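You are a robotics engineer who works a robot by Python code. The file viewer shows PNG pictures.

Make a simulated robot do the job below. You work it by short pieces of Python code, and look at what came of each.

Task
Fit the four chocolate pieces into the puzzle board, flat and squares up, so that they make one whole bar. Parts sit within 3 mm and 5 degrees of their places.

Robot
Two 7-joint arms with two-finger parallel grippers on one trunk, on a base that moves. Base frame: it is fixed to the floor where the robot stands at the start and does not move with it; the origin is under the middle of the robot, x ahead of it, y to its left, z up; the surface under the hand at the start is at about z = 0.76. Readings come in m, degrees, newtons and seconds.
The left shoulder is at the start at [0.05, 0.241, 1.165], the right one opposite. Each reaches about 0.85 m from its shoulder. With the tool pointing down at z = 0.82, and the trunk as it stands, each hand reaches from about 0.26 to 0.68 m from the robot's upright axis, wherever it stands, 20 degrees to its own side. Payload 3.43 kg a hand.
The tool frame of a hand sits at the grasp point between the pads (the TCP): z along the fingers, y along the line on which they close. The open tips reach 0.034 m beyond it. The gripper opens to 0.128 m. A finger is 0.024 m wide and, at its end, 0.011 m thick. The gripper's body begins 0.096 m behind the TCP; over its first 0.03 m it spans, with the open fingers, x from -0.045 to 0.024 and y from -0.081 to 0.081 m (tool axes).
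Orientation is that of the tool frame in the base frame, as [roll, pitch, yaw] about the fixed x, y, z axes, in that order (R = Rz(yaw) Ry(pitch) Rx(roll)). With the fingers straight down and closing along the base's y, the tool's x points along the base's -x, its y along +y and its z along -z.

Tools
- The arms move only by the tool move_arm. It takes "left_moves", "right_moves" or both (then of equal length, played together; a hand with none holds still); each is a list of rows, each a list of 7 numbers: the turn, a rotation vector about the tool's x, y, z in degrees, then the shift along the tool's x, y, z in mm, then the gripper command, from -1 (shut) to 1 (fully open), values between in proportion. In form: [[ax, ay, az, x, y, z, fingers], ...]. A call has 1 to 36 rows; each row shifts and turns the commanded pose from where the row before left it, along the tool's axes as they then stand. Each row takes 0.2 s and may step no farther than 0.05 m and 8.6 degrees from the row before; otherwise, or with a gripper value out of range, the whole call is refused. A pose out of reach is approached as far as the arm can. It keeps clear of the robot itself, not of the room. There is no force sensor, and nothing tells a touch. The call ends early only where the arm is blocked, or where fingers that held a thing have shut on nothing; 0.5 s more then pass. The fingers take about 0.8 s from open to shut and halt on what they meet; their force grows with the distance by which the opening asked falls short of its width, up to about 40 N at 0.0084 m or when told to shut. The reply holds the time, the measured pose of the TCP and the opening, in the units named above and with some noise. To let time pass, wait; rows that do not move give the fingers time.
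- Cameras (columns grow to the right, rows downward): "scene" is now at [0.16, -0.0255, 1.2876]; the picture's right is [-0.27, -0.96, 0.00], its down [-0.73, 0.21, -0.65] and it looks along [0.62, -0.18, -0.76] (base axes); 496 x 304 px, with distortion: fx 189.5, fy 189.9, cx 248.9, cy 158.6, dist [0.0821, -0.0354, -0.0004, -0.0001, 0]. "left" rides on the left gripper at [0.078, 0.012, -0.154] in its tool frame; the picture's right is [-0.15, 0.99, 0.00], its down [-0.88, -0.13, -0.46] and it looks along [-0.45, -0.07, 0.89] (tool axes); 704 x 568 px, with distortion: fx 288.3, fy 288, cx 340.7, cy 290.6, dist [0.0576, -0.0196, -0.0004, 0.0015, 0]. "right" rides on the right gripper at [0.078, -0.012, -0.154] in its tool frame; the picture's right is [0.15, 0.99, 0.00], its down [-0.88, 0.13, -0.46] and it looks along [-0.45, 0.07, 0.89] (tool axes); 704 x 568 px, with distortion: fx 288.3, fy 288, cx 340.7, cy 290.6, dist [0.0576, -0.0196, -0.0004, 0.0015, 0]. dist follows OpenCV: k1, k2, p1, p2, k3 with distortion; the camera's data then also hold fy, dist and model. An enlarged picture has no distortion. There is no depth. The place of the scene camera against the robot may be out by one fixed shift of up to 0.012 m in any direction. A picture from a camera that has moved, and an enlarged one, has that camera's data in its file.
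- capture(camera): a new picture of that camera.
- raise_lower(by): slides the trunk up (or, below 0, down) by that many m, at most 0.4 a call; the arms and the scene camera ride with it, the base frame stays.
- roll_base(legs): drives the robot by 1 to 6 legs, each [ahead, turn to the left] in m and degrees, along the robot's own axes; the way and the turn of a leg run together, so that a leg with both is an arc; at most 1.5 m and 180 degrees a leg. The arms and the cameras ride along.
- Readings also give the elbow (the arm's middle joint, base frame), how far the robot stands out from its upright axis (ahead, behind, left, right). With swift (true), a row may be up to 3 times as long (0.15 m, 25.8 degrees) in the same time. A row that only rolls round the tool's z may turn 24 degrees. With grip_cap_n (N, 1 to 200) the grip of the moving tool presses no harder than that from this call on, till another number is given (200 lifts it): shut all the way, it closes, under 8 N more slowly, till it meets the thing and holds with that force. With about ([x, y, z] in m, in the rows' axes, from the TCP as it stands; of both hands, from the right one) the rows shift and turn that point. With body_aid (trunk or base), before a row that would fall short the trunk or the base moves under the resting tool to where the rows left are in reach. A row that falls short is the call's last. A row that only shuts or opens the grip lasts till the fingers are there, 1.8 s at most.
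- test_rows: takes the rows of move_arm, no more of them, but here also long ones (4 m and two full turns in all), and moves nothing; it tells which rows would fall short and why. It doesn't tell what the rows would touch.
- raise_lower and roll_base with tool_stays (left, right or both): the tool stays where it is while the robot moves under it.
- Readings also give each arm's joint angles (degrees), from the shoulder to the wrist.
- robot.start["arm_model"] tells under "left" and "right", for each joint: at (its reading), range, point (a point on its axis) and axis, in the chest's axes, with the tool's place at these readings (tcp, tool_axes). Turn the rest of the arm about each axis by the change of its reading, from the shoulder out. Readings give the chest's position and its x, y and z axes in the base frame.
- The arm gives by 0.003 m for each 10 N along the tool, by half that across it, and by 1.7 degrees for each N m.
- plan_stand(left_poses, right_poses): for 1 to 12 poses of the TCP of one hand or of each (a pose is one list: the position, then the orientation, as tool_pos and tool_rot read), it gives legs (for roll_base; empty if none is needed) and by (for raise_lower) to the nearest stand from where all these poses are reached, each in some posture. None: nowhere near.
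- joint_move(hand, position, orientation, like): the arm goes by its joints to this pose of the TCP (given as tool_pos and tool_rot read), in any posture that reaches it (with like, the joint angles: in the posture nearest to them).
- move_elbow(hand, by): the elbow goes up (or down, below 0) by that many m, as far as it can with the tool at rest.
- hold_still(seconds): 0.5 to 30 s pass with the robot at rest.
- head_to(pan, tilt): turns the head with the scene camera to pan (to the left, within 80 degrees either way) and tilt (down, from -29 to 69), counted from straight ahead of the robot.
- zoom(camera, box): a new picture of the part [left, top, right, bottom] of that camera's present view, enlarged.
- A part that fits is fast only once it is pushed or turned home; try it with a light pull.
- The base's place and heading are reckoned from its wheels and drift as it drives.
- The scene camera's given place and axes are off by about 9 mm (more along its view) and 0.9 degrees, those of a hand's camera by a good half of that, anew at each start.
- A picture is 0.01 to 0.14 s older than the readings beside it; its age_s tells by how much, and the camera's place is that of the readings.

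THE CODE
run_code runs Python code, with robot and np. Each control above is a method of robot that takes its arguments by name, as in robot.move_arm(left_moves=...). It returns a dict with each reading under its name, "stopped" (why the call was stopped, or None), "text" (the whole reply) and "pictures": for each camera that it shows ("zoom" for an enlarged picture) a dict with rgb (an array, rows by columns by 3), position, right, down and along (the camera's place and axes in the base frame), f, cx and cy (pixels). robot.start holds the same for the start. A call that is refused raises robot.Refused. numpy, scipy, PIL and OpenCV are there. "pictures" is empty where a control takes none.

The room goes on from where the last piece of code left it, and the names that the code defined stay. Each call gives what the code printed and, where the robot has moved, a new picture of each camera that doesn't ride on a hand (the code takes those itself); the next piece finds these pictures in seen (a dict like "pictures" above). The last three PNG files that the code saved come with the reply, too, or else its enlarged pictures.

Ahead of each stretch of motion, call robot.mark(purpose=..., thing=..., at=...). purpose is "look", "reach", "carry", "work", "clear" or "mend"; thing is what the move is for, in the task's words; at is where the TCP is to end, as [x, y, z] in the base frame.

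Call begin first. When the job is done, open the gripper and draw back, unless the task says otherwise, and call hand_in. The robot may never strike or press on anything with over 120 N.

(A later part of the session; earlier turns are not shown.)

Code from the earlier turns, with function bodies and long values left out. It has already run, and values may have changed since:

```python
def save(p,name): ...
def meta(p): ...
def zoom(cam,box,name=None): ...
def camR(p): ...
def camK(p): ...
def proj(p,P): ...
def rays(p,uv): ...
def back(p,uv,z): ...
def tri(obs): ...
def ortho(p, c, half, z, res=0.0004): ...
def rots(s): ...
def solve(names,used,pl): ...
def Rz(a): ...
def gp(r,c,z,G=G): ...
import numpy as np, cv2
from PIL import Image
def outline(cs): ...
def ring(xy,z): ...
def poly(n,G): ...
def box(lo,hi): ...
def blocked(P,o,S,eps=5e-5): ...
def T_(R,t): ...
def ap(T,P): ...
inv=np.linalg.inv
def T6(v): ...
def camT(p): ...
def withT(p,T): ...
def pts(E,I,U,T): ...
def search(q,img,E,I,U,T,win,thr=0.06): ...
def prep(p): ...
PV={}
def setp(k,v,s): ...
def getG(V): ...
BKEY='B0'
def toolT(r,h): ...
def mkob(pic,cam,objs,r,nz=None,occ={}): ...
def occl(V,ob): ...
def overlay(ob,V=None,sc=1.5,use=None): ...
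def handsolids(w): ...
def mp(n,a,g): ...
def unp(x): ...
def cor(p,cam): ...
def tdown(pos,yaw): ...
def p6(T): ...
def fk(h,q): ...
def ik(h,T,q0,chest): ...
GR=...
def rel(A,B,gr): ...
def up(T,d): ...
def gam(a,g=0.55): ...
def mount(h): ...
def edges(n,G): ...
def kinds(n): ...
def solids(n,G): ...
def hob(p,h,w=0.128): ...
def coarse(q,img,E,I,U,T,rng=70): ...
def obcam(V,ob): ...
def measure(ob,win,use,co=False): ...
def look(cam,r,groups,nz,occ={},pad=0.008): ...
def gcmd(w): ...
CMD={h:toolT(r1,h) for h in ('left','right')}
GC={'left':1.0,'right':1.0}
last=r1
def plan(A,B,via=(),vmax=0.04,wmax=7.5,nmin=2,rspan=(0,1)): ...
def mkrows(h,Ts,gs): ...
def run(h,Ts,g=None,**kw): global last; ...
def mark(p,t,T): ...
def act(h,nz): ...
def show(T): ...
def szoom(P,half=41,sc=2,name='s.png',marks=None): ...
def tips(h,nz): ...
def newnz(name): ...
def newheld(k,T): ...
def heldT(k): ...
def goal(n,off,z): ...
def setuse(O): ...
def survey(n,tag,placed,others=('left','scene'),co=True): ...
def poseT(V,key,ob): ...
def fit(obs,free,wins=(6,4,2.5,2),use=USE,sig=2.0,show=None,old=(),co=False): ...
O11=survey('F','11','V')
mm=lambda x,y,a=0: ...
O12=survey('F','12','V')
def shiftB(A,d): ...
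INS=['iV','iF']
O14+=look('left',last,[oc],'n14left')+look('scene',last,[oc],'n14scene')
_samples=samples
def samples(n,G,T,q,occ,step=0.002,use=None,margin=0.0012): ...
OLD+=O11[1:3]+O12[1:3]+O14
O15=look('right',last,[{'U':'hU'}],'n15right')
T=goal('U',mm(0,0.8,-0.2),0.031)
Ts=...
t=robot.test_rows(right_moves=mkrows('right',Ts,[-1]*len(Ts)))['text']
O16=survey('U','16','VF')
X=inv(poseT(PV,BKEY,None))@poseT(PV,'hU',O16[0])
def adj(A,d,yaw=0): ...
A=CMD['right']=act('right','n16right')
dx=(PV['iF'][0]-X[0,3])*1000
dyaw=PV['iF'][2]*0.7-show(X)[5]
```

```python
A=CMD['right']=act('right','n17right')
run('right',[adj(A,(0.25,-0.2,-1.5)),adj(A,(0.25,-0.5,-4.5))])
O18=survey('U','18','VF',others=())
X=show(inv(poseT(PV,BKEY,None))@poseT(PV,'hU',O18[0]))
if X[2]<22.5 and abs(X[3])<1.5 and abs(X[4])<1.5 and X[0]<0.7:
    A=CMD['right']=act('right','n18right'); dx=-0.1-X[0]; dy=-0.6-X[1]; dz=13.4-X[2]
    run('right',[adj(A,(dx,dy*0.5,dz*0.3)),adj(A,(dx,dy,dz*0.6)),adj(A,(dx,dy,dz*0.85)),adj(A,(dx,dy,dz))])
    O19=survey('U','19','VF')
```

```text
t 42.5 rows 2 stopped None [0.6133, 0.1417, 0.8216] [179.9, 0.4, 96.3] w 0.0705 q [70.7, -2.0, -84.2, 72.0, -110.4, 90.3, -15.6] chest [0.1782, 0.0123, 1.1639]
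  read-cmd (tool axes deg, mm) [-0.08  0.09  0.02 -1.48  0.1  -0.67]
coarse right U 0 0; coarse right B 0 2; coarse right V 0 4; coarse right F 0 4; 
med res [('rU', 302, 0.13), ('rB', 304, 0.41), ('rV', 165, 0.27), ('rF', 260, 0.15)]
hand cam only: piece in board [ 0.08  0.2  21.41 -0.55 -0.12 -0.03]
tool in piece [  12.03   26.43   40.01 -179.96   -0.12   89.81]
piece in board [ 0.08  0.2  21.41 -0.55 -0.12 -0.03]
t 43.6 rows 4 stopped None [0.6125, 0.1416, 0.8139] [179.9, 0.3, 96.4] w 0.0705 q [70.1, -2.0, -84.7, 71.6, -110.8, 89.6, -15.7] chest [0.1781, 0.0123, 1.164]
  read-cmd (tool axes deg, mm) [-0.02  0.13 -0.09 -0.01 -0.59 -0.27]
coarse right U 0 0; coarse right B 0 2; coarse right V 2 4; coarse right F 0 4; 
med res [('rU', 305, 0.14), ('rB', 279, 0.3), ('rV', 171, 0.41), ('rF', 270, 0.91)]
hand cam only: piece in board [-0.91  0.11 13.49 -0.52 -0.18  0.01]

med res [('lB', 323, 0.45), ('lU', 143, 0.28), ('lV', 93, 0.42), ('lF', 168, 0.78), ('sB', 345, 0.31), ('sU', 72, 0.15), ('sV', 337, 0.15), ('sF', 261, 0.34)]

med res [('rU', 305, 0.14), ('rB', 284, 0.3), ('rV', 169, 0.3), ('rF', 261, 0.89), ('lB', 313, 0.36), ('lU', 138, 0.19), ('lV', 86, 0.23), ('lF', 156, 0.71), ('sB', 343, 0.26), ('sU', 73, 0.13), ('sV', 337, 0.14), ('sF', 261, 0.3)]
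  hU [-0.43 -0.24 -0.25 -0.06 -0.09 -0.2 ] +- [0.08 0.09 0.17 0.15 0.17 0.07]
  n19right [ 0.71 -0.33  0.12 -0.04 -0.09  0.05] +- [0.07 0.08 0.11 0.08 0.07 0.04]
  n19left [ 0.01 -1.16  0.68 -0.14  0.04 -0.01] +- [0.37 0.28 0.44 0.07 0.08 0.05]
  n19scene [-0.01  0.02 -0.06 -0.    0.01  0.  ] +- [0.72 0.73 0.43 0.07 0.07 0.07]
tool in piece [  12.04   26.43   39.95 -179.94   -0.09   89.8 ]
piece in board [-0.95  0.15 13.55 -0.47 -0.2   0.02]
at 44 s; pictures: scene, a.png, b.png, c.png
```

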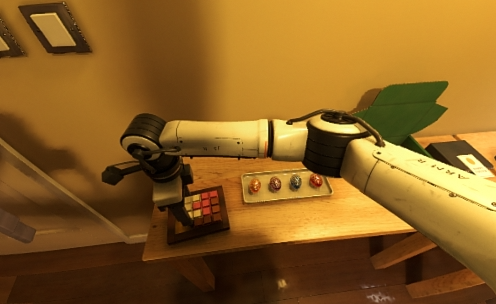

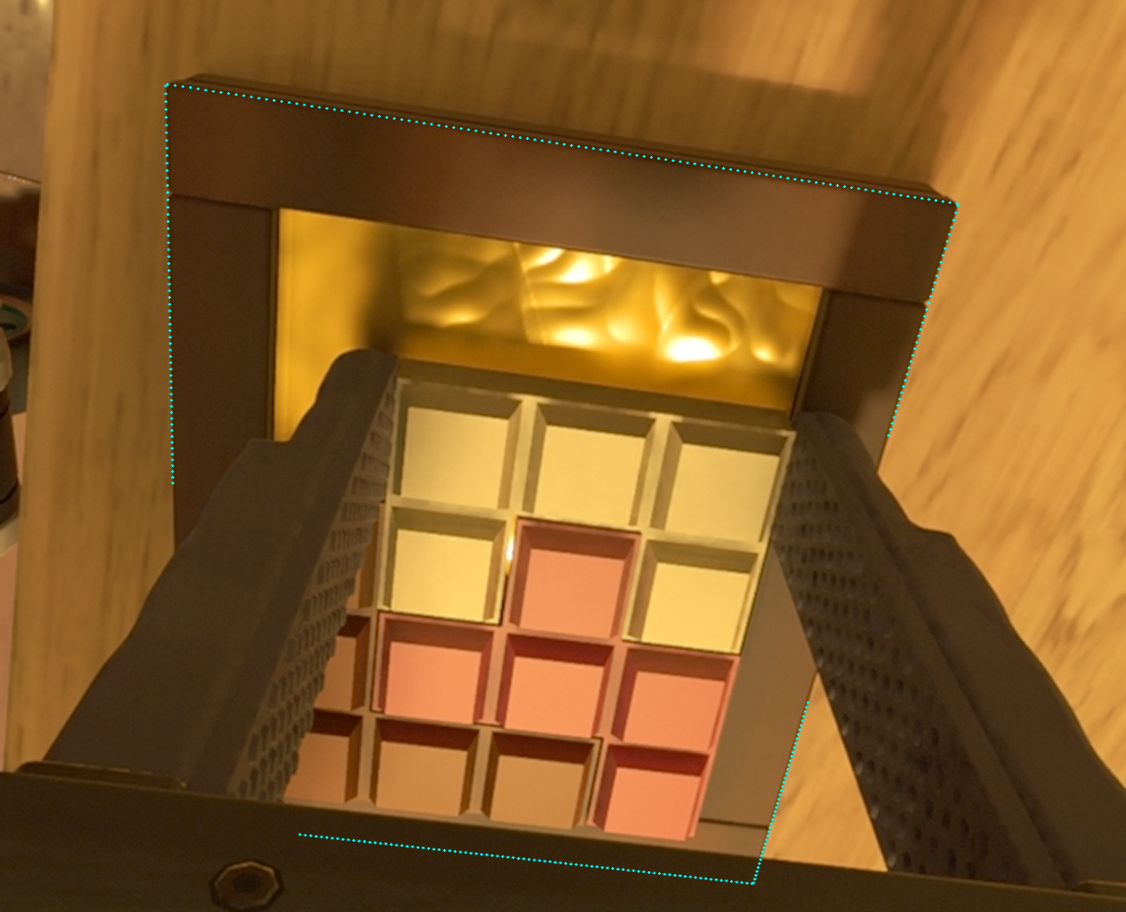

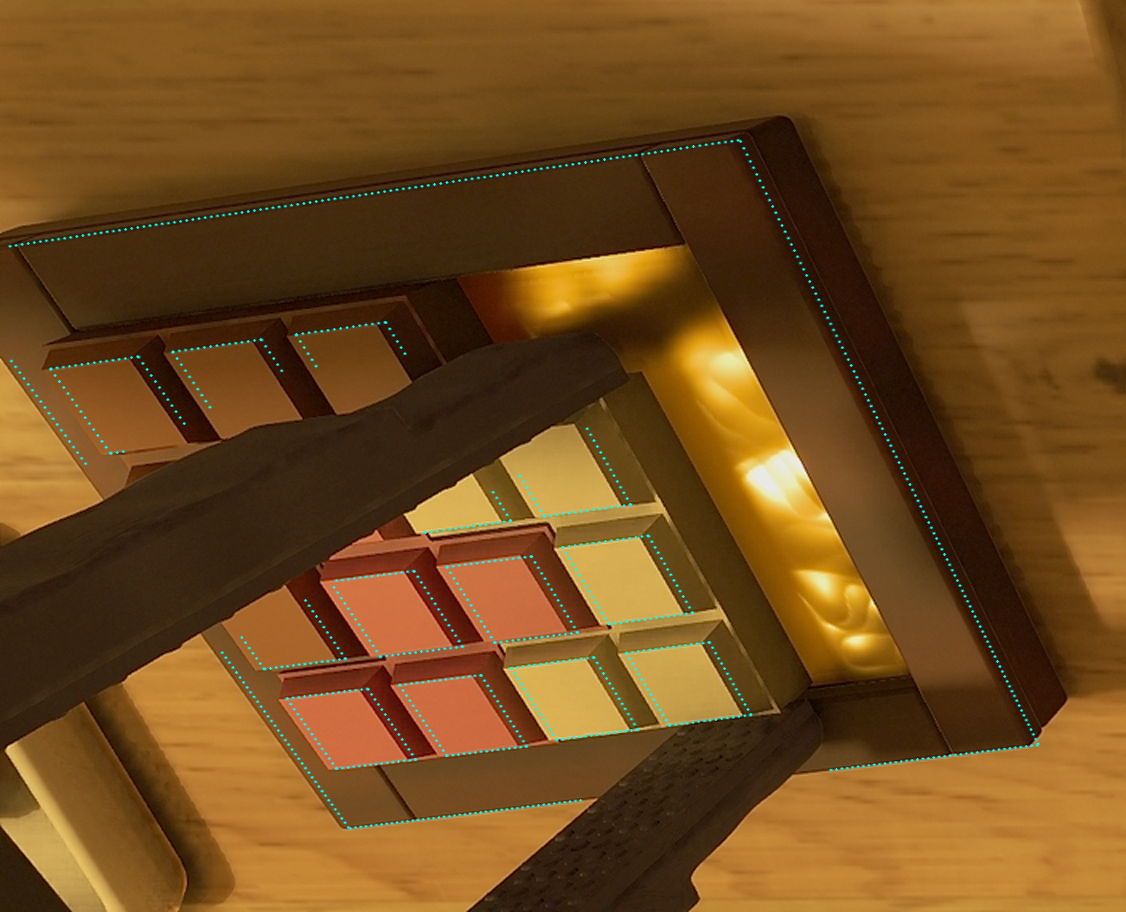

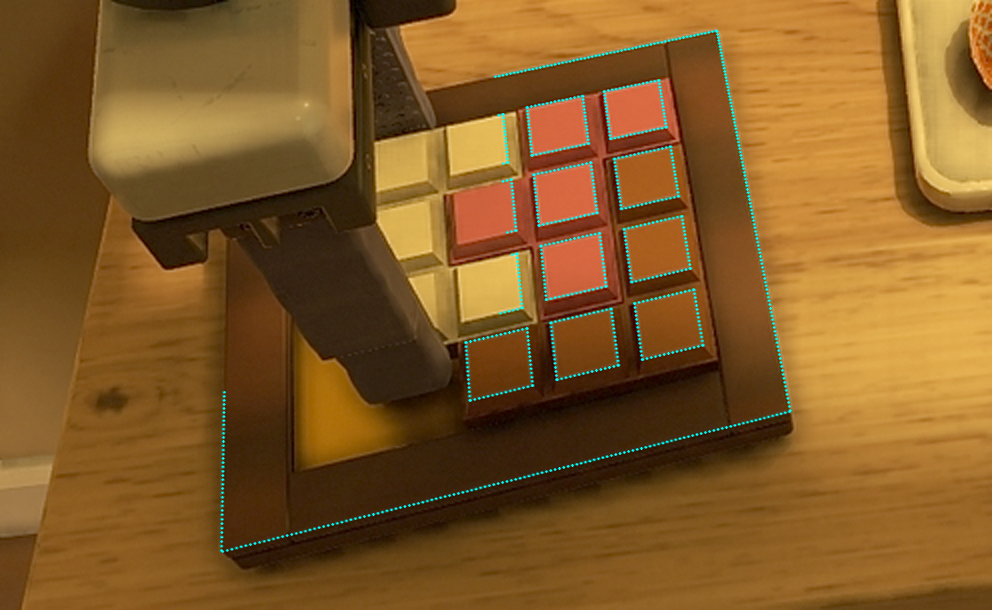

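```python
A=CMD['right']=act('right','n19right')
run('right',[adj(A,(0.8,-0.5,0)),adj(A,(1.5,-0.9,0))])
O20=survey('U','20','VF')
fit(O20,['hU','n20right','n20left','n20scene']+INS,wins=(6,4,3,2,2),show=INS)
print(show(inv(poseT(PV,BKEY,None))@poseT(PV,'hU',O20[0])))
```

```text
t 44.5 rows 2 stopped None [0.614, 0.1411, 0.8152] [-179.8, 0.2, 96.4] w 0.0705 q [70.1, -1.9, -84.7, 71.4, -110.7, 89.4, -16.1] chest [0.178, 0.0124, 1.1639]
  read-cmd (tool axes deg, mm) [ 0.34  0.19 -0.05 -0.48  0.26 -1.43]
coarse right U 0 0; coarse right B 0 6; coarse right V 0 12; coarse right F 0 12; 
med res [('rU', 302, 0.13), ('rB', 277, 0.52), ('rV', 160, 0.45), ('rF', 302, 0.3)]
hand cam only: piece in board [ 0.48  0.04 13.53 -0.38  0.15 -0.1 ]

med res [('lB', 324, 0.49), ('lU', 142, 0.34), ('lV', 98, 0.33), ('lF', 167, 0.44), ('sB', 345, 0.27), ('sU', 72, 0.25), ('sV', 336, 0.15), ('sF', 261, 0.2)]

med res [('rU', 304, 0.14), ('rB', 277, 0.44), ('rV', 159, 0.44), ('rF', 303, 0.36), ('lB', 320, 0.39), ('lU', 140, 0.28), ('lV', 90, 0.16), ('lF', 165, 0.42), ('sB', 342, 0.25), ('sU', 73, 0.24), ('sV', 337, 0.15), ('sF', 261, 0.18)]
  hU [-0.45 -0.27 -0.12 -0.1  -0.15 -0.21] +- [0.08 0.09 0.17 0.16 0.17 0.07]
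  n20right [ 1.18 -0.08  1.48 -0.06 -0.08  0.12] +- [0.06 0.07 0.1  0.08 0.07 0.04]
  n20left [-0.16 -1.2   0.61 -0.13  0.07  0.02] +- [0.37 0.27 0.43 0.07 0.08 0.05]
  n20scene [-0.04  0.09  0.06  0.    0.02  0.  ] +- [0.72 0.73 0.43 0.07 0.07 0.07]
tool in piece [  12.07   26.45   40.08 -179.9    -0.15   89.79]
piece in board [ 0.49 -0.03 13.39 -0.43  0.04 -0.05]

med res [('rU', 304, 0.14), ('rB', 277, 0.66), ('rV', 158, 0.16), ('rF', 294, 0.12), ('lB', 384, 0.31), ('lU', 223, 0.11), ('lV', 148, 0.08), ('lF', 198, 0.1), ('sB', 346, 0.4), ('sU', 73, 0.18), ('sV', 336, 0.16), ('sF', 260, 0.12)]
  iV [-0.54 -0.68 -0.05] +- [0.07 0.08 0.09]
  iF [-0.15 -0.35 -0.09] +- [0.06 0.06 0.07]
[ 0.41 -0.12 13.48 -0.33  0.04  0.03]
at 44 s; pictures: scene, a.png, b.png, c.png
```

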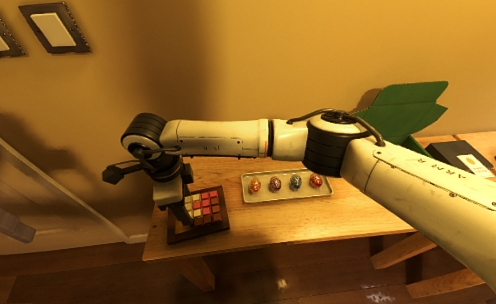

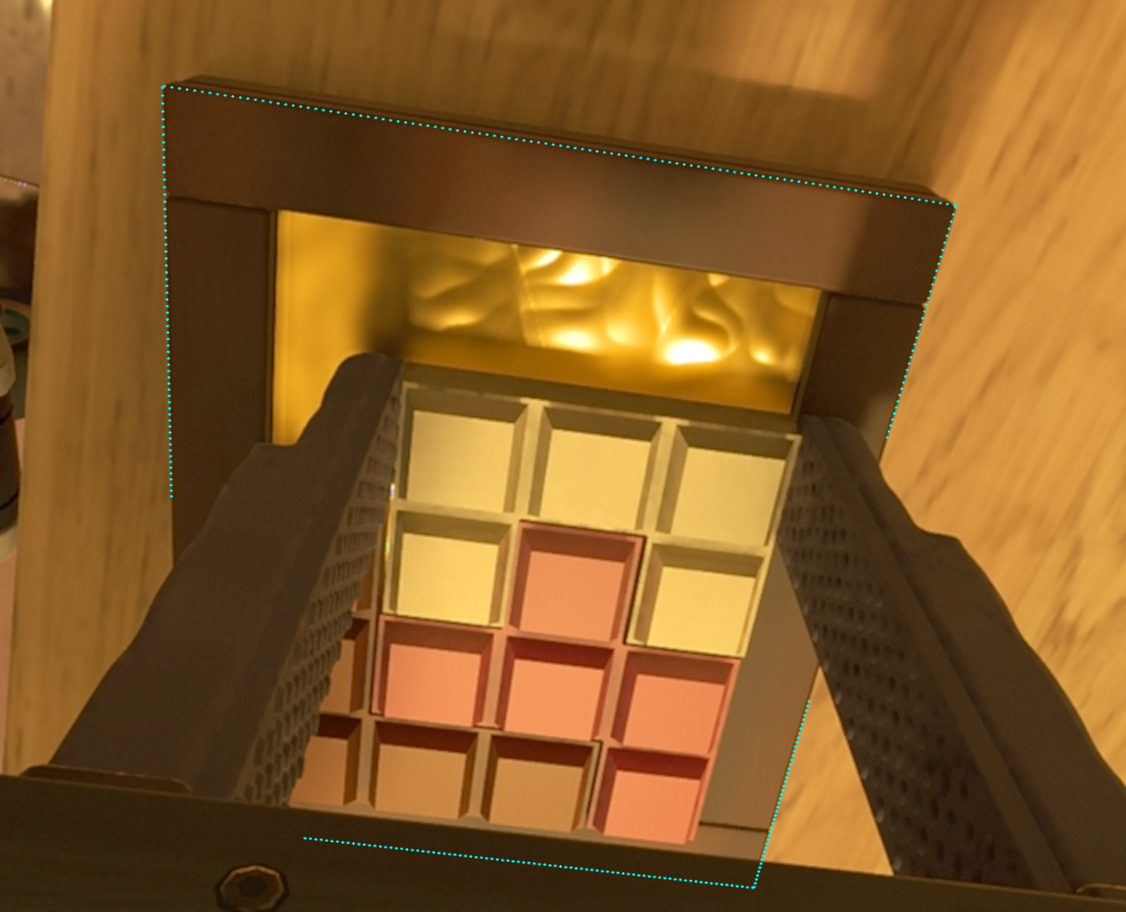

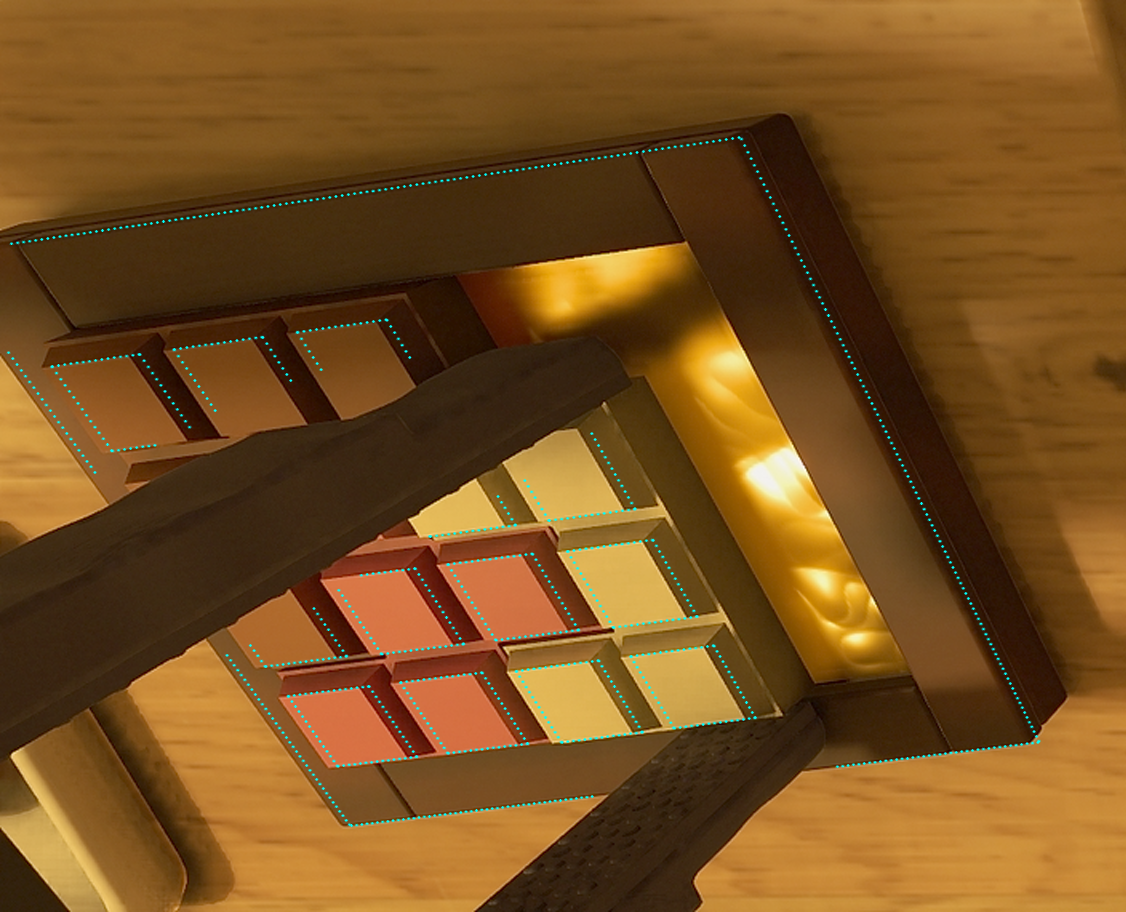

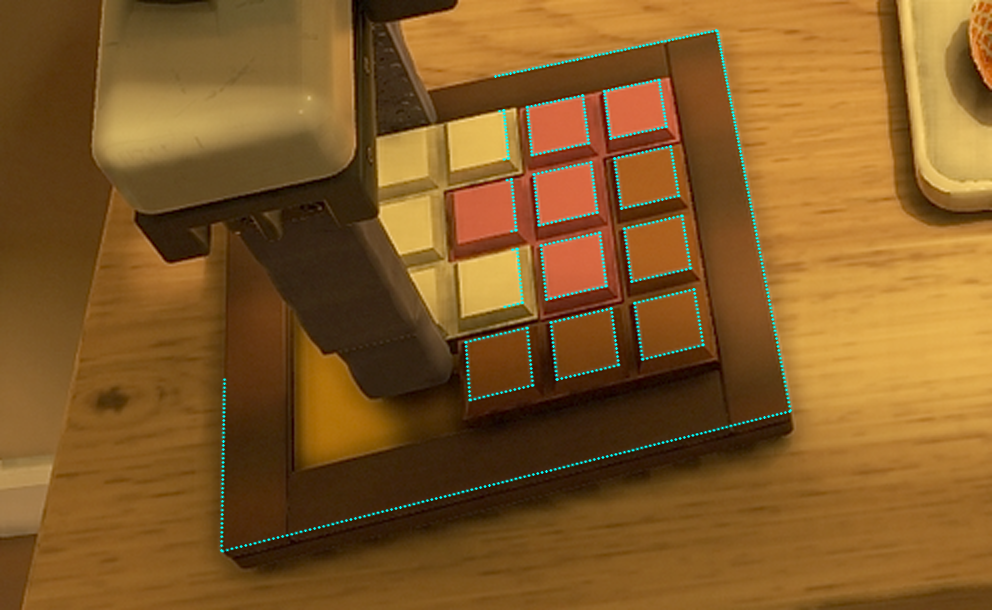

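```python
A=CMD['right']=act('right','n20right')
mark('clear','white chocolate piece',up(A,0.03))
run('right',[A],gcmd(0.080))
assert last['right_gripper_width']>0.077
GR['L']=tdown([0,0.0495,0.0402],-90); Tg=poseT(PV,'L0',None)@GR['L']; T=up(Tg,0.027)
mark('reach','dark chocolate piece',Tg)
Ts=plan(A,T,via=[A[:3,3]+[0,0,0.07],A[:3,3]+[-0.03,-0.02,0.11],T[:3,3]+[-0.05,0.06,0.10],T[:3,3]+[-0.012,0,0.07]],vmax=0.048,rspan=(0.08,0.85),wmax=8.4)
gs=[gcmd(0.080)]*3+[gcmd(0.110)]*(len(Ts)-3)
print(np.round([t[:3,3] for t in Ts],3).tolist())
t=robot.test_rows(right_moves=mkrows('right',Ts,gs))['text']; print(t); assert 'every row' in t
run('right',Ts,gs)
setp('iU',[0.0004,-0.0001,0],[.003,.003,3]); INS=['iV','iF','iU']; oc={'B':'B0','V':'iV','F':'iF','U':'iU'}
O21=look('right',last,[{'L':'L0'}],'n21right'); save(look.full,'a.png')
fit(O21,['n21right'],co=True,wins=(6,4,3,2))
print('tool in piece',show(inv(poseT(PV,'L0',None))@act('right','n21right')))
O21b=look('left',last,[oc],'n21left')+look('scene',last,[oc],'n21scene')
for o in O21b: o['use']={'it','ot','ob','top','ft','fs'}
fit(O21b,INS+['n21left','n21scene'],wins=(8,6,4,3,2),show=INS)
Image.fromarray(np.hstack([overlay(o,sc=1) for o in (O21[0],O21b[0])])).save('b.png'); Image.fromarray(overlay(O21b[1],sc=2,use={'ot'})).save('c.png')
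```

```text
t 45.0 rows 1 stopped None [0.614, 0.1409, 0.8147] [-179.9, 0.1, 96.4] w 0.0795 q [70.1, -1.8, -84.7, 71.5, -110.8, 89.3, -16.0] chest [0.178, 0.0123, 1.1639]
  read-cmd (tool axes deg, mm) [ 0.    0.13 -0.03 -1.25  0.21 -0.87]
[[0.613, 0.142, 0.821], [0.611, 0.136, 0.843], [0.604, 0.108, 0.867], [0.595, 0.065, 0.882], [0.588, 0.021, 0.891], [0.581, -0.024, 0.897], [0.575, -0.069, 0.901], [0.569, -0.114, 0.904], [0.564, -0.16, 0.907], [0.559, -0.205, 0.908], [0.555, -0.251, 0.909], [0.551, -0.297, 0.908], [0.547, -0.342, 0.907], [0.544, -0.388, 0.905], [0.542, -0.434, 0.902], [0.541, -0.479, 0.897], [0.541, -0.525, 0.889], [0.543, -0.569, 0.877], [0.549, -0.599, 0.856], [0.554, -0.607, 0.835], [0.555, -0.608, 0.828]]
every row is in reach
t 49.6 rows 21 stopped None [0.5548, -0.6093, 0.8306] [179.8, 0.3, -3.9] w 0.1098 q [57.7, 97.3, -81.6, 78.4, -81.1, 68.0, -8.6] chest [0.1781, 0.0124, 1.1636]
  read-cmd (tool axes deg, mm) [-0.2  -0.3   0.03 -0.21  1.67 -2.95]
coarse right L 2 0; 
med res [('rL', 401, 0.13)]
  n21right [ 0.14 -0.41 -0.94 -0.01 -0.01 -0.03] +- [0.12 0.12 0.16 0.1  0.1  0.05]
tool in piece [  1.26  49.43  71.08 179.79   0.31  90.  ]

med res [('lB', 491, 0.54), ('lV', 283, 0.09), ('lF', 265, 0.11), ('lU', 300, 0.09), ('sB', 490, 0.24), ('sV', 337, 0.14), ('sF', 316, 0.11), ('sU', 320, 0.13)]
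  iV [-0.53 -0.57 -0.07] +- [0.08 0.1  0.11]
  iF [ 0.2  -0.19 -0.23] +- [0.09 0.09 0.13]
  iU [ 0.74 -0.46  0.05] +- [0.08 0.09 0.13]
at 50 s; pictures: scene, a.png, b.png, c.png
```

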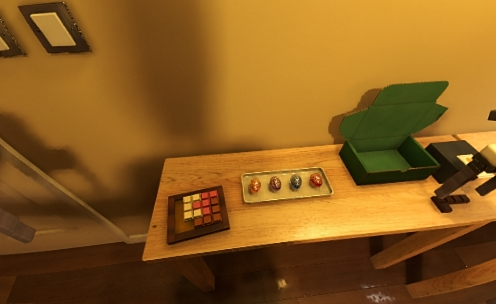

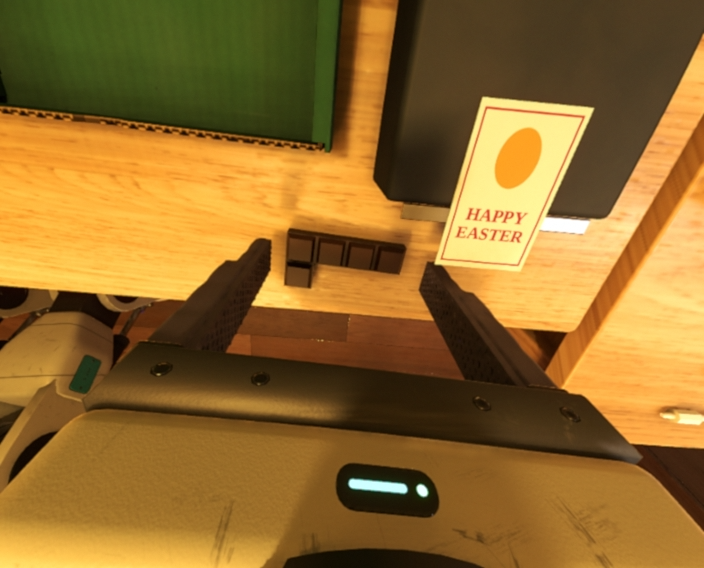

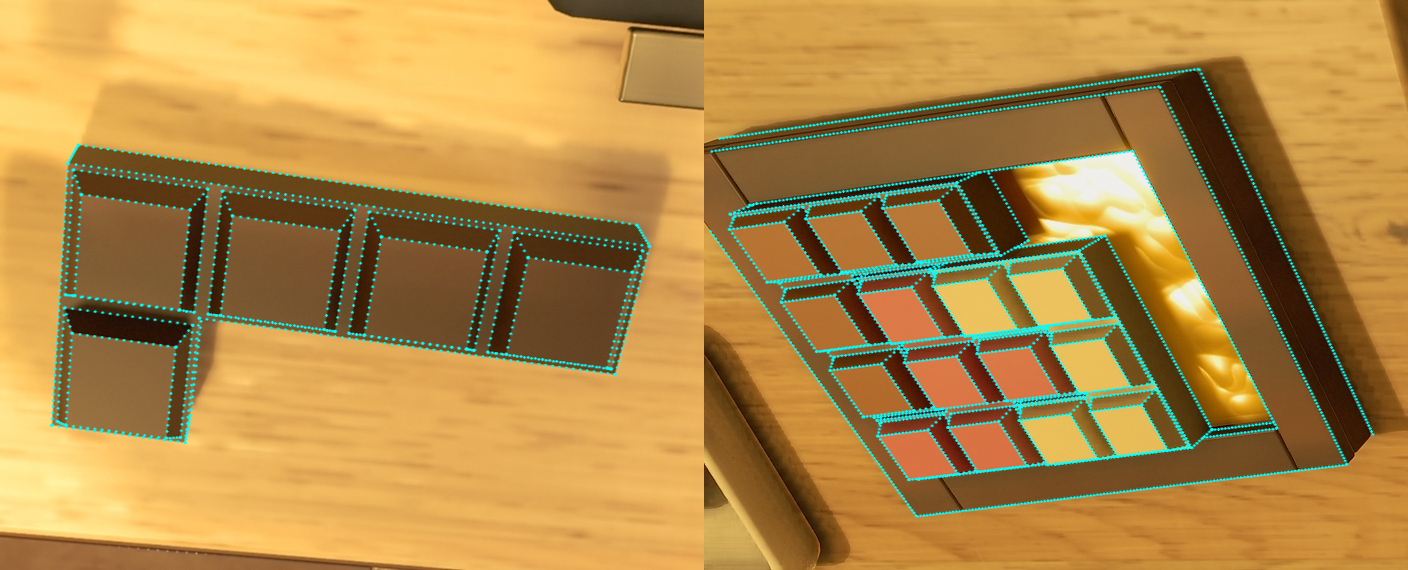

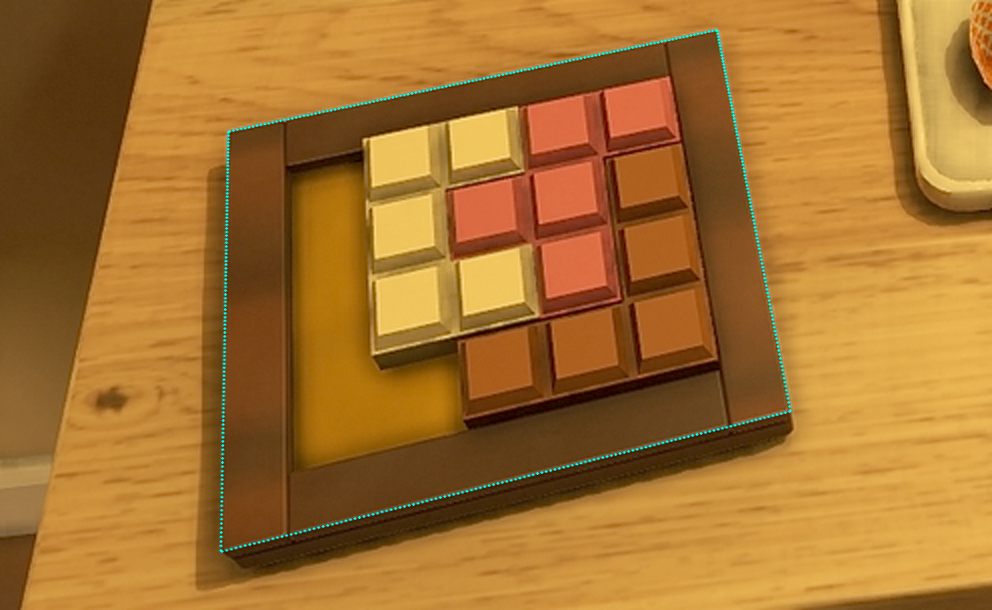

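```python
full=robot.capture(camera='right')['pictures']['right']; A=act('right','n21right')
qc=withT(full,A@mount('right')@T6(PV['cright'])); card0=full
cp=back(qc,[(435,265),(521,270)],0.8325); print(cp, 'in tool',np.round(ap(inv(A),cp)*1000,1))
assert ap(inv(A),cp)[:,0].min()>0.018
CMD['right']=A; T=poseT(PV,'L0',None)@GR['L']
Ts=plan(A,T,via=[T[:3,3]+[0,0,0.018]],vmax=0.011)
run('right',Ts+[T,T],[GC['right']]*(len(Ts)+1)+[-1],grip_cap_n=18)
newheld('hL',inv(GR['L']))
O22=look('right',last,[{'L':'hL'}],'n22right')
fit(O22,['hL'],co=True,wins=(6,4,3,2))
print('tool in piece',show(inv(heldT('hL'))))
Image.fromarray(np.hstack([look.full['rgb'],overlay(O22[0],sc=1)[:568]])).save('b.png')
```

```text
[[ 0.57392234 -0.65800303  0.8325    ]
 [ 0.57446182 -0.7083936   0.8325    ]] in tool [[22.2 47.7 -0.9]
 [26.2 98.  -0.8]]
t 52.4 rows 8 stopped None [0.5558, -0.6073, 0.7991] [-179.8, -0.2, -3.8] w 0.0949 q [55.1, 94.9, -84.4, 76.2, -79.1, 62.5, -9.6] chest [0.1782, 0.0124, 1.1636]
  read-cmd (tool axes deg, mm) [ 0.2   0.2  -0.07  0.65 -0.39  1.55]
coarse right L -2 10; 
med res [('rL', 337, 0.11)]
  hL [-1.27 -0.09 -1.35 -0.14 -0.01  0.04] +- [0.12 0.12 0.19 0.19 0.22 0.08]
tool in piece [   0.08   50.77   38.85 -179.86   -0.01   90.04]
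at 52 s; pictures: scene, b.png
```

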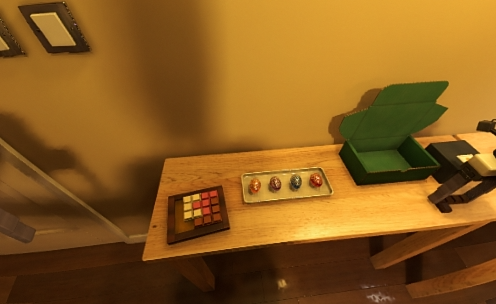

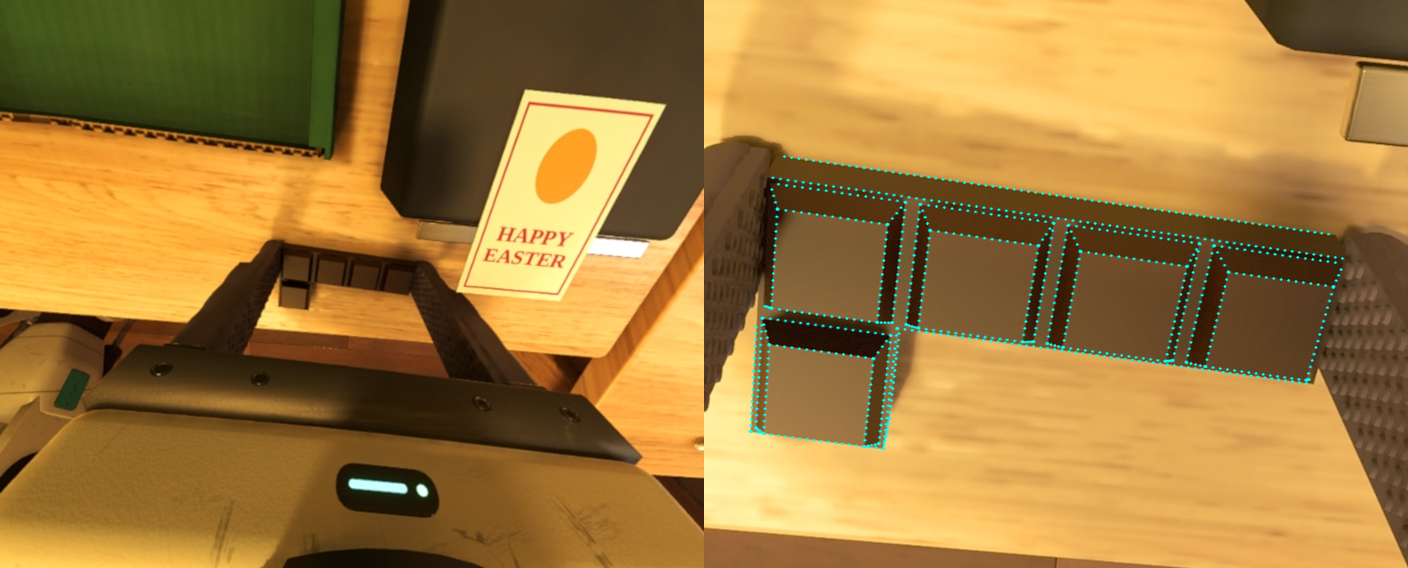

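```python
A=CMD['right']=poseT(PV,'L0',None)@inv(heldT('hL')); T=goal('L',mm(0,0.4,0),0.032)
mark('carry','dark chocolate piece',goal('L',(0,0,0),0.0138))
Ts=plan(A,T,via=[A[:3,3]+[-0.01,0,0.07],A[:3,3]+[-0.04,0.04,0.13],T[:3,3]+[-0.04,-0.03,0.08],T[:3,3]+[0,0,0.05]],vmax=0.046,rspan=(0.13,0.88),wmax=8.0)
print(np.round([t[:3,3] for t in Ts],3).tolist())
t=robot.test_rows(right_moves=mkrows('right',Ts,[-1]*len(Ts)))['text']; print(t); assert 'every row' in t
run('right',Ts)
O23=survey('L','23','VFU')
```

```text
[[0.555, -0.608, 0.807], [0.551, -0.602, 0.827], [0.546, -0.576, 0.852], [0.543, -0.535, 0.868], [0.542, -0.492, 0.879], [0.542, -0.448, 0.886], [0.543, -0.404, 0.891], [0.544, -0.36, 0.894], [0.546, -0.316, 0.897], [0.548, -0.272, 0.899], [0.55, -0.228, 0.9], [0.553, -0.184, 0.9], [0.556, -0.14, 0.899], [0.56, -0.096, 0.898], [0.564, -0.052, 0.896], [0.569, -0.008, 0.892], [0.574, 0.036, 0.888], [0.58, 0.079, 0.882], [0.587, 0.121, 0.872], [0.594, 0.154, 0.857], [0.598, 0.165, 0.839], [0.599, 0.165, 0.831]]
every row is in reach
t 57.3 rows 22 stopped None [0.5976, 0.1653, 0.8283] [180.0, 0.0, 96.7] w 0.0949 q [71.8, -5.6, -85.1, 70.5, -109.2, 90.1, -13.5] chest [0.1782, 0.0123, 1.1638]
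  read-cmd (tool axes deg, mm) [-0.14 -0.01 -0.12  0.28 -0.91  3.  ]
coarse right L 0 0; coarse right B 14 -44; coarse right V 0 4; coarse right F -2 4; coarse right U -2 6; 
med res [('rL', 277, 0.19), ('rB', 213, 0.37), ('rV', 183, 0.25), ('rF', 261, 0.19), ('rU', 267, 0.13)]
hand cam only: piece in board [-0.67  1.72 29.5  -0.33 -0.3   0.19]

med res [('lB', 278, 0.24), ('lL', 94, 0.22), ('lV', 61, 0.36), ('lF', 210, 0.35), ('lU', 147, 0.23), ('sB', 322, 0.32), ('sL', 53, 0.29), ('sV', 338, 0.17), ('sF', 317, 0.14), ('sU', 226, 0.15)]

med res [('rL', 272, 0.17), ('rB', 211, 0.35), ('rV', 183, 0.24), ('rF', 261, 0.19), ('rU', 267, 0.13), ('lB', 274, 0.15), ('lL', 91, 0.16), ('lV', 57, 0.25), ('lF', 198, 0.3), ('lU', 134, 0.26), ('sB', 313, 0.3), ('sL', 53, 0.25), ('sV', 338, 0.14), ('sF', 315, 0.13), ('sU', 226, 0.14)]
  hL [-1.11 -0.17 -1.36 -0.26 -0.21 -0.02] +- [0.12 0.13 0.18 0.22 0.26 0.1 ]
  n23right [ 1.11 -0.   -0.28  0.04 -0.03  0.02] +- [0.06 0.07 0.11 0.06 0.07 0.03]
  n23left [-0.23 -2.95  0.82 -0.13  0.11  0.  ] +- [0.34 0.23 0.41 0.06 0.07 0.05]
  n23scene [-0.12 -0.02  0.17 -0.01 -0.   -0.02] +- [0.71 0.73 0.42 0.07 0.07 0.07]
tool in piece [   0.16   50.61   38.84 -179.74   -0.2    89.98]
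piece in board [-0.71  1.78 29.49 -0.24 -0.23  0.17]
at 57 s; pictures: scene, a.png, b.png, c.png
```

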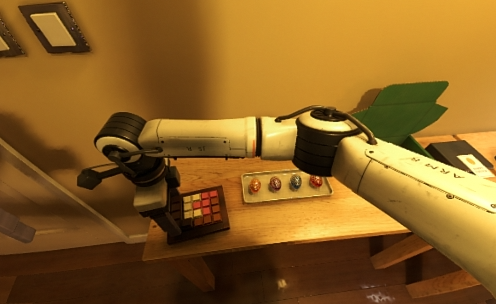

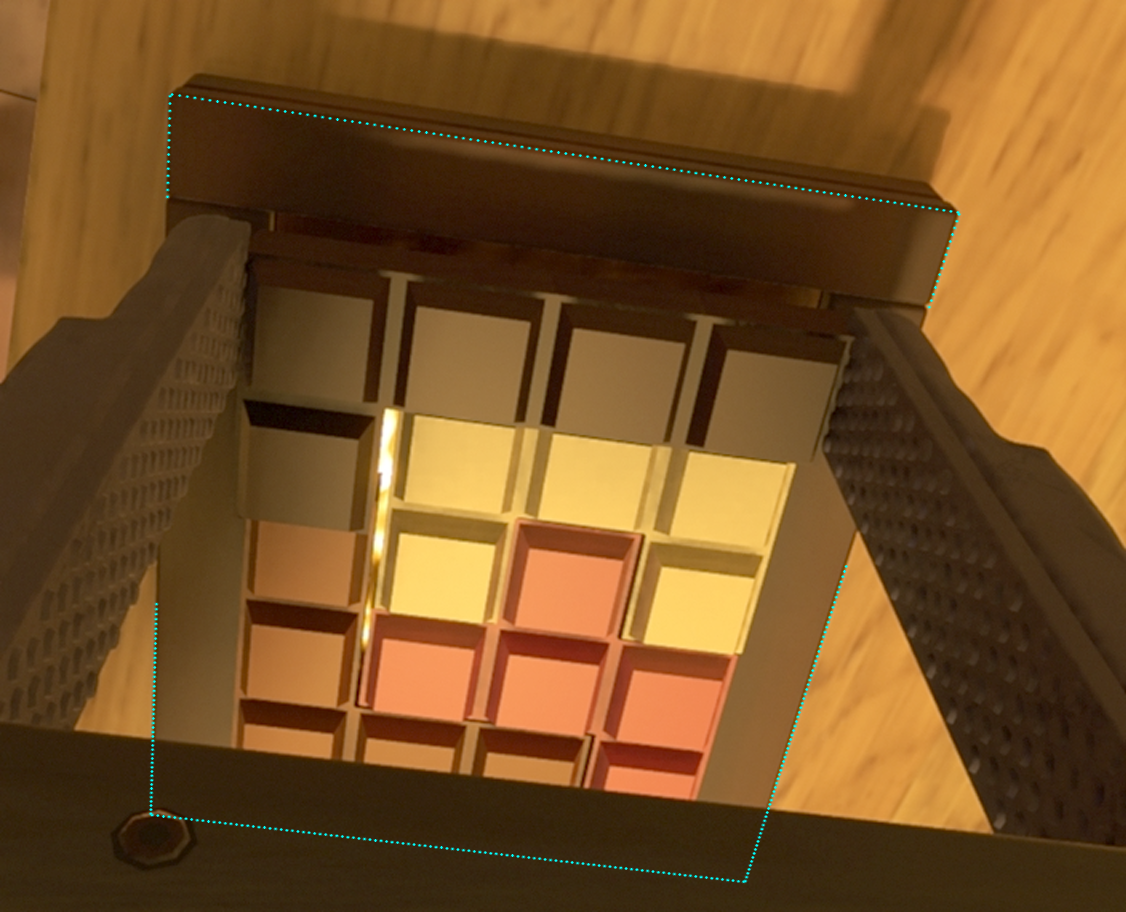

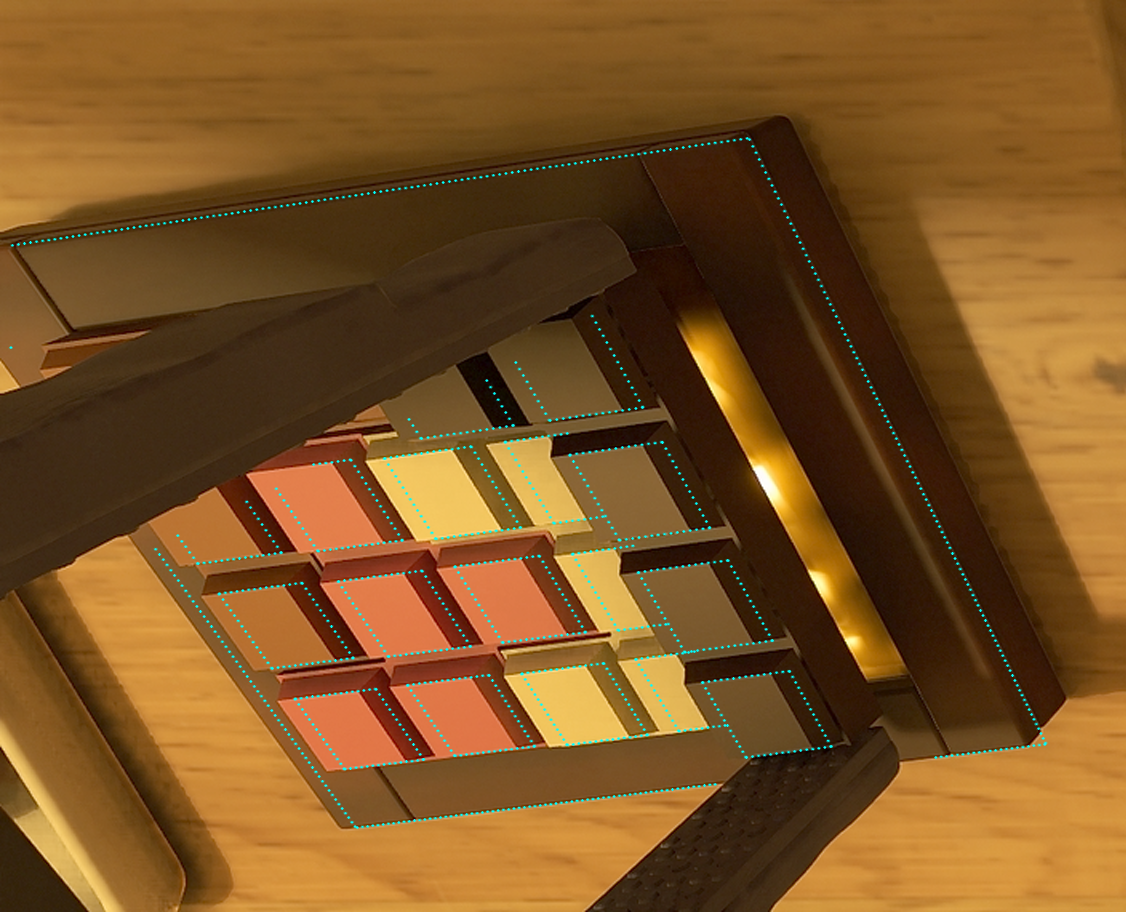

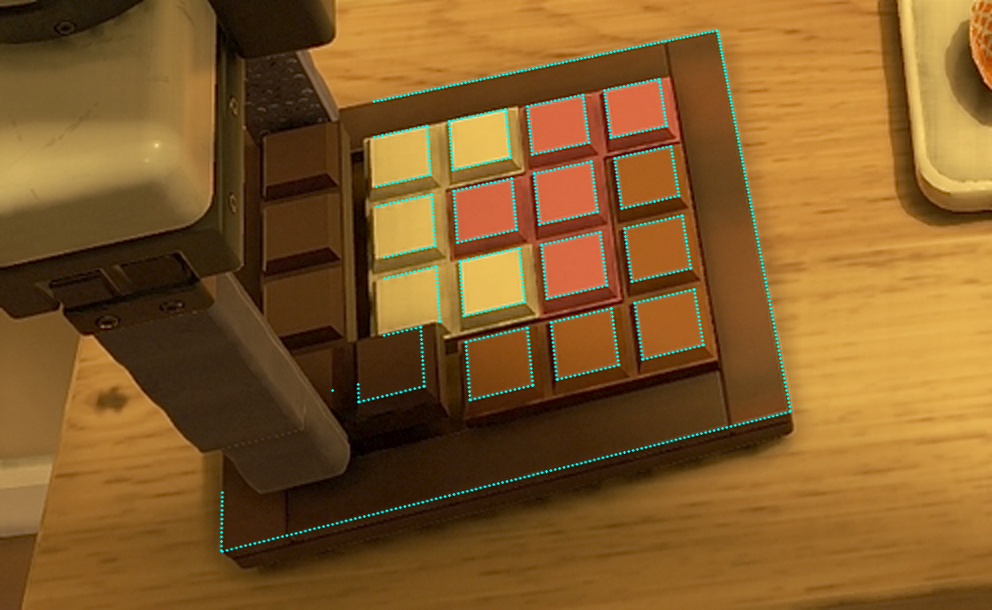

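```python
A=CMD['right']=act('right','n23right')
run('right',[adj(A,(0.4,-0.5,-2.5)),adj(A,(0.8,-1.1,-6.0)),adj(A,(1.0,-1.7,-9.0))])
O24=survey('L','24','VFU',co=False)
X=inv(poseT(PV,BKEY,None))@poseT(PV,'hL',O24[0]); g=getG(PV)
print(np.round(ap(X,np.c_[poly('L',g),np.zeros(6)])*1000,2),g['BX'],g['BY'],g['H'])
```

```text
t 58.2 rows 3 stopped None [0.6001, 0.1638, 0.8186] [-179.9, 0.1, 96.7] w 0.0949 q [71.1, -5.5, -85.7, 69.6, -109.7, 89.1, -14.2] chest [0.1782, 0.0124, 1.1637]
  read-cmd (tool axes deg, mm) [ 0.06 -0.07 -0.02 -1.19  1.32  0.98]

med res [('rL', 268, 0.16), ('rB', 174, 0.37), ('rV', 171, 0.25), ('rF', 243, 0.21), ('rU', 275, 0.17)]
hand cam only: piece in board [ 1.04 -0.22 21.   -0.49 -0.17  0.14]

med res [('lB', 249, 1.15), ('lL', 102, 0.2), ('lV', 61, 0.25), ('lF', 202, 0.28), ('lU', 176, 0.22), ('sB', 324, 0.31), ('sL', 47, 0.57), ('sV', 338, 0.16), ('sF', 317, 0.15), ('sU', 219, 0.15)]

med res [('rL', 268, 0.16), ('rB', 174, 0.37), ('rV', 171, 0.25), ('rF', 243, 0.21), ('rU', 275, 0.18), ('lB', 250, 0.13), ('lL', 90, 0.16), ('lV', 59, 0.26), ('lF', 193, 0.28), ('lU', 163, 0.19), ('sB', 317, 0.29), ('sL', 45, 0.52), ('sV', 337, 0.15), ('sF', 317, 0.13), ('sU', 219, 0.14)]
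  hL [-1.05 -0.17 -1.32 -0.28 -0.36 -0.03] +- [0.12 0.13 0.18 0.22 0.24 0.1 ]
  n24right [ 0.98 -0.5  -1.3   0.01  0.    0.06] +- [0.06 0.06 0.11 0.06 0.07 0.03]
  n24left [-0.24 -3.09  0.81 -0.13  0.04 -0.02] +- [0.36 0.23 0.41 0.06 0.08 0.05]
  n24scene [-0.06 -0.12  0.1  -0.01  0.01 -0.01] +- [0.72 0.73 0.42 0.07 0.07 0.07]
tool in piece [   0.17   50.56   38.89 -179.72   -0.36   89.97]
piece in board [ 1.05 -0.21 20.97 -0.45 -0.17  0.14]
[[ 48.61  59.6   20.64]
 [ 48.66  36.13  20.82]
 [-23.28  35.95  20.61]
 [-23.22  11.97  20.8 ]
 [-46.69  11.91  20.73]
 [-46.8   59.36  20.35]] 0.0486416786630241 0.06075265083619587 0.01762342278673061
at 58 s; pictures: scene, a.png, b.png, c.png
```

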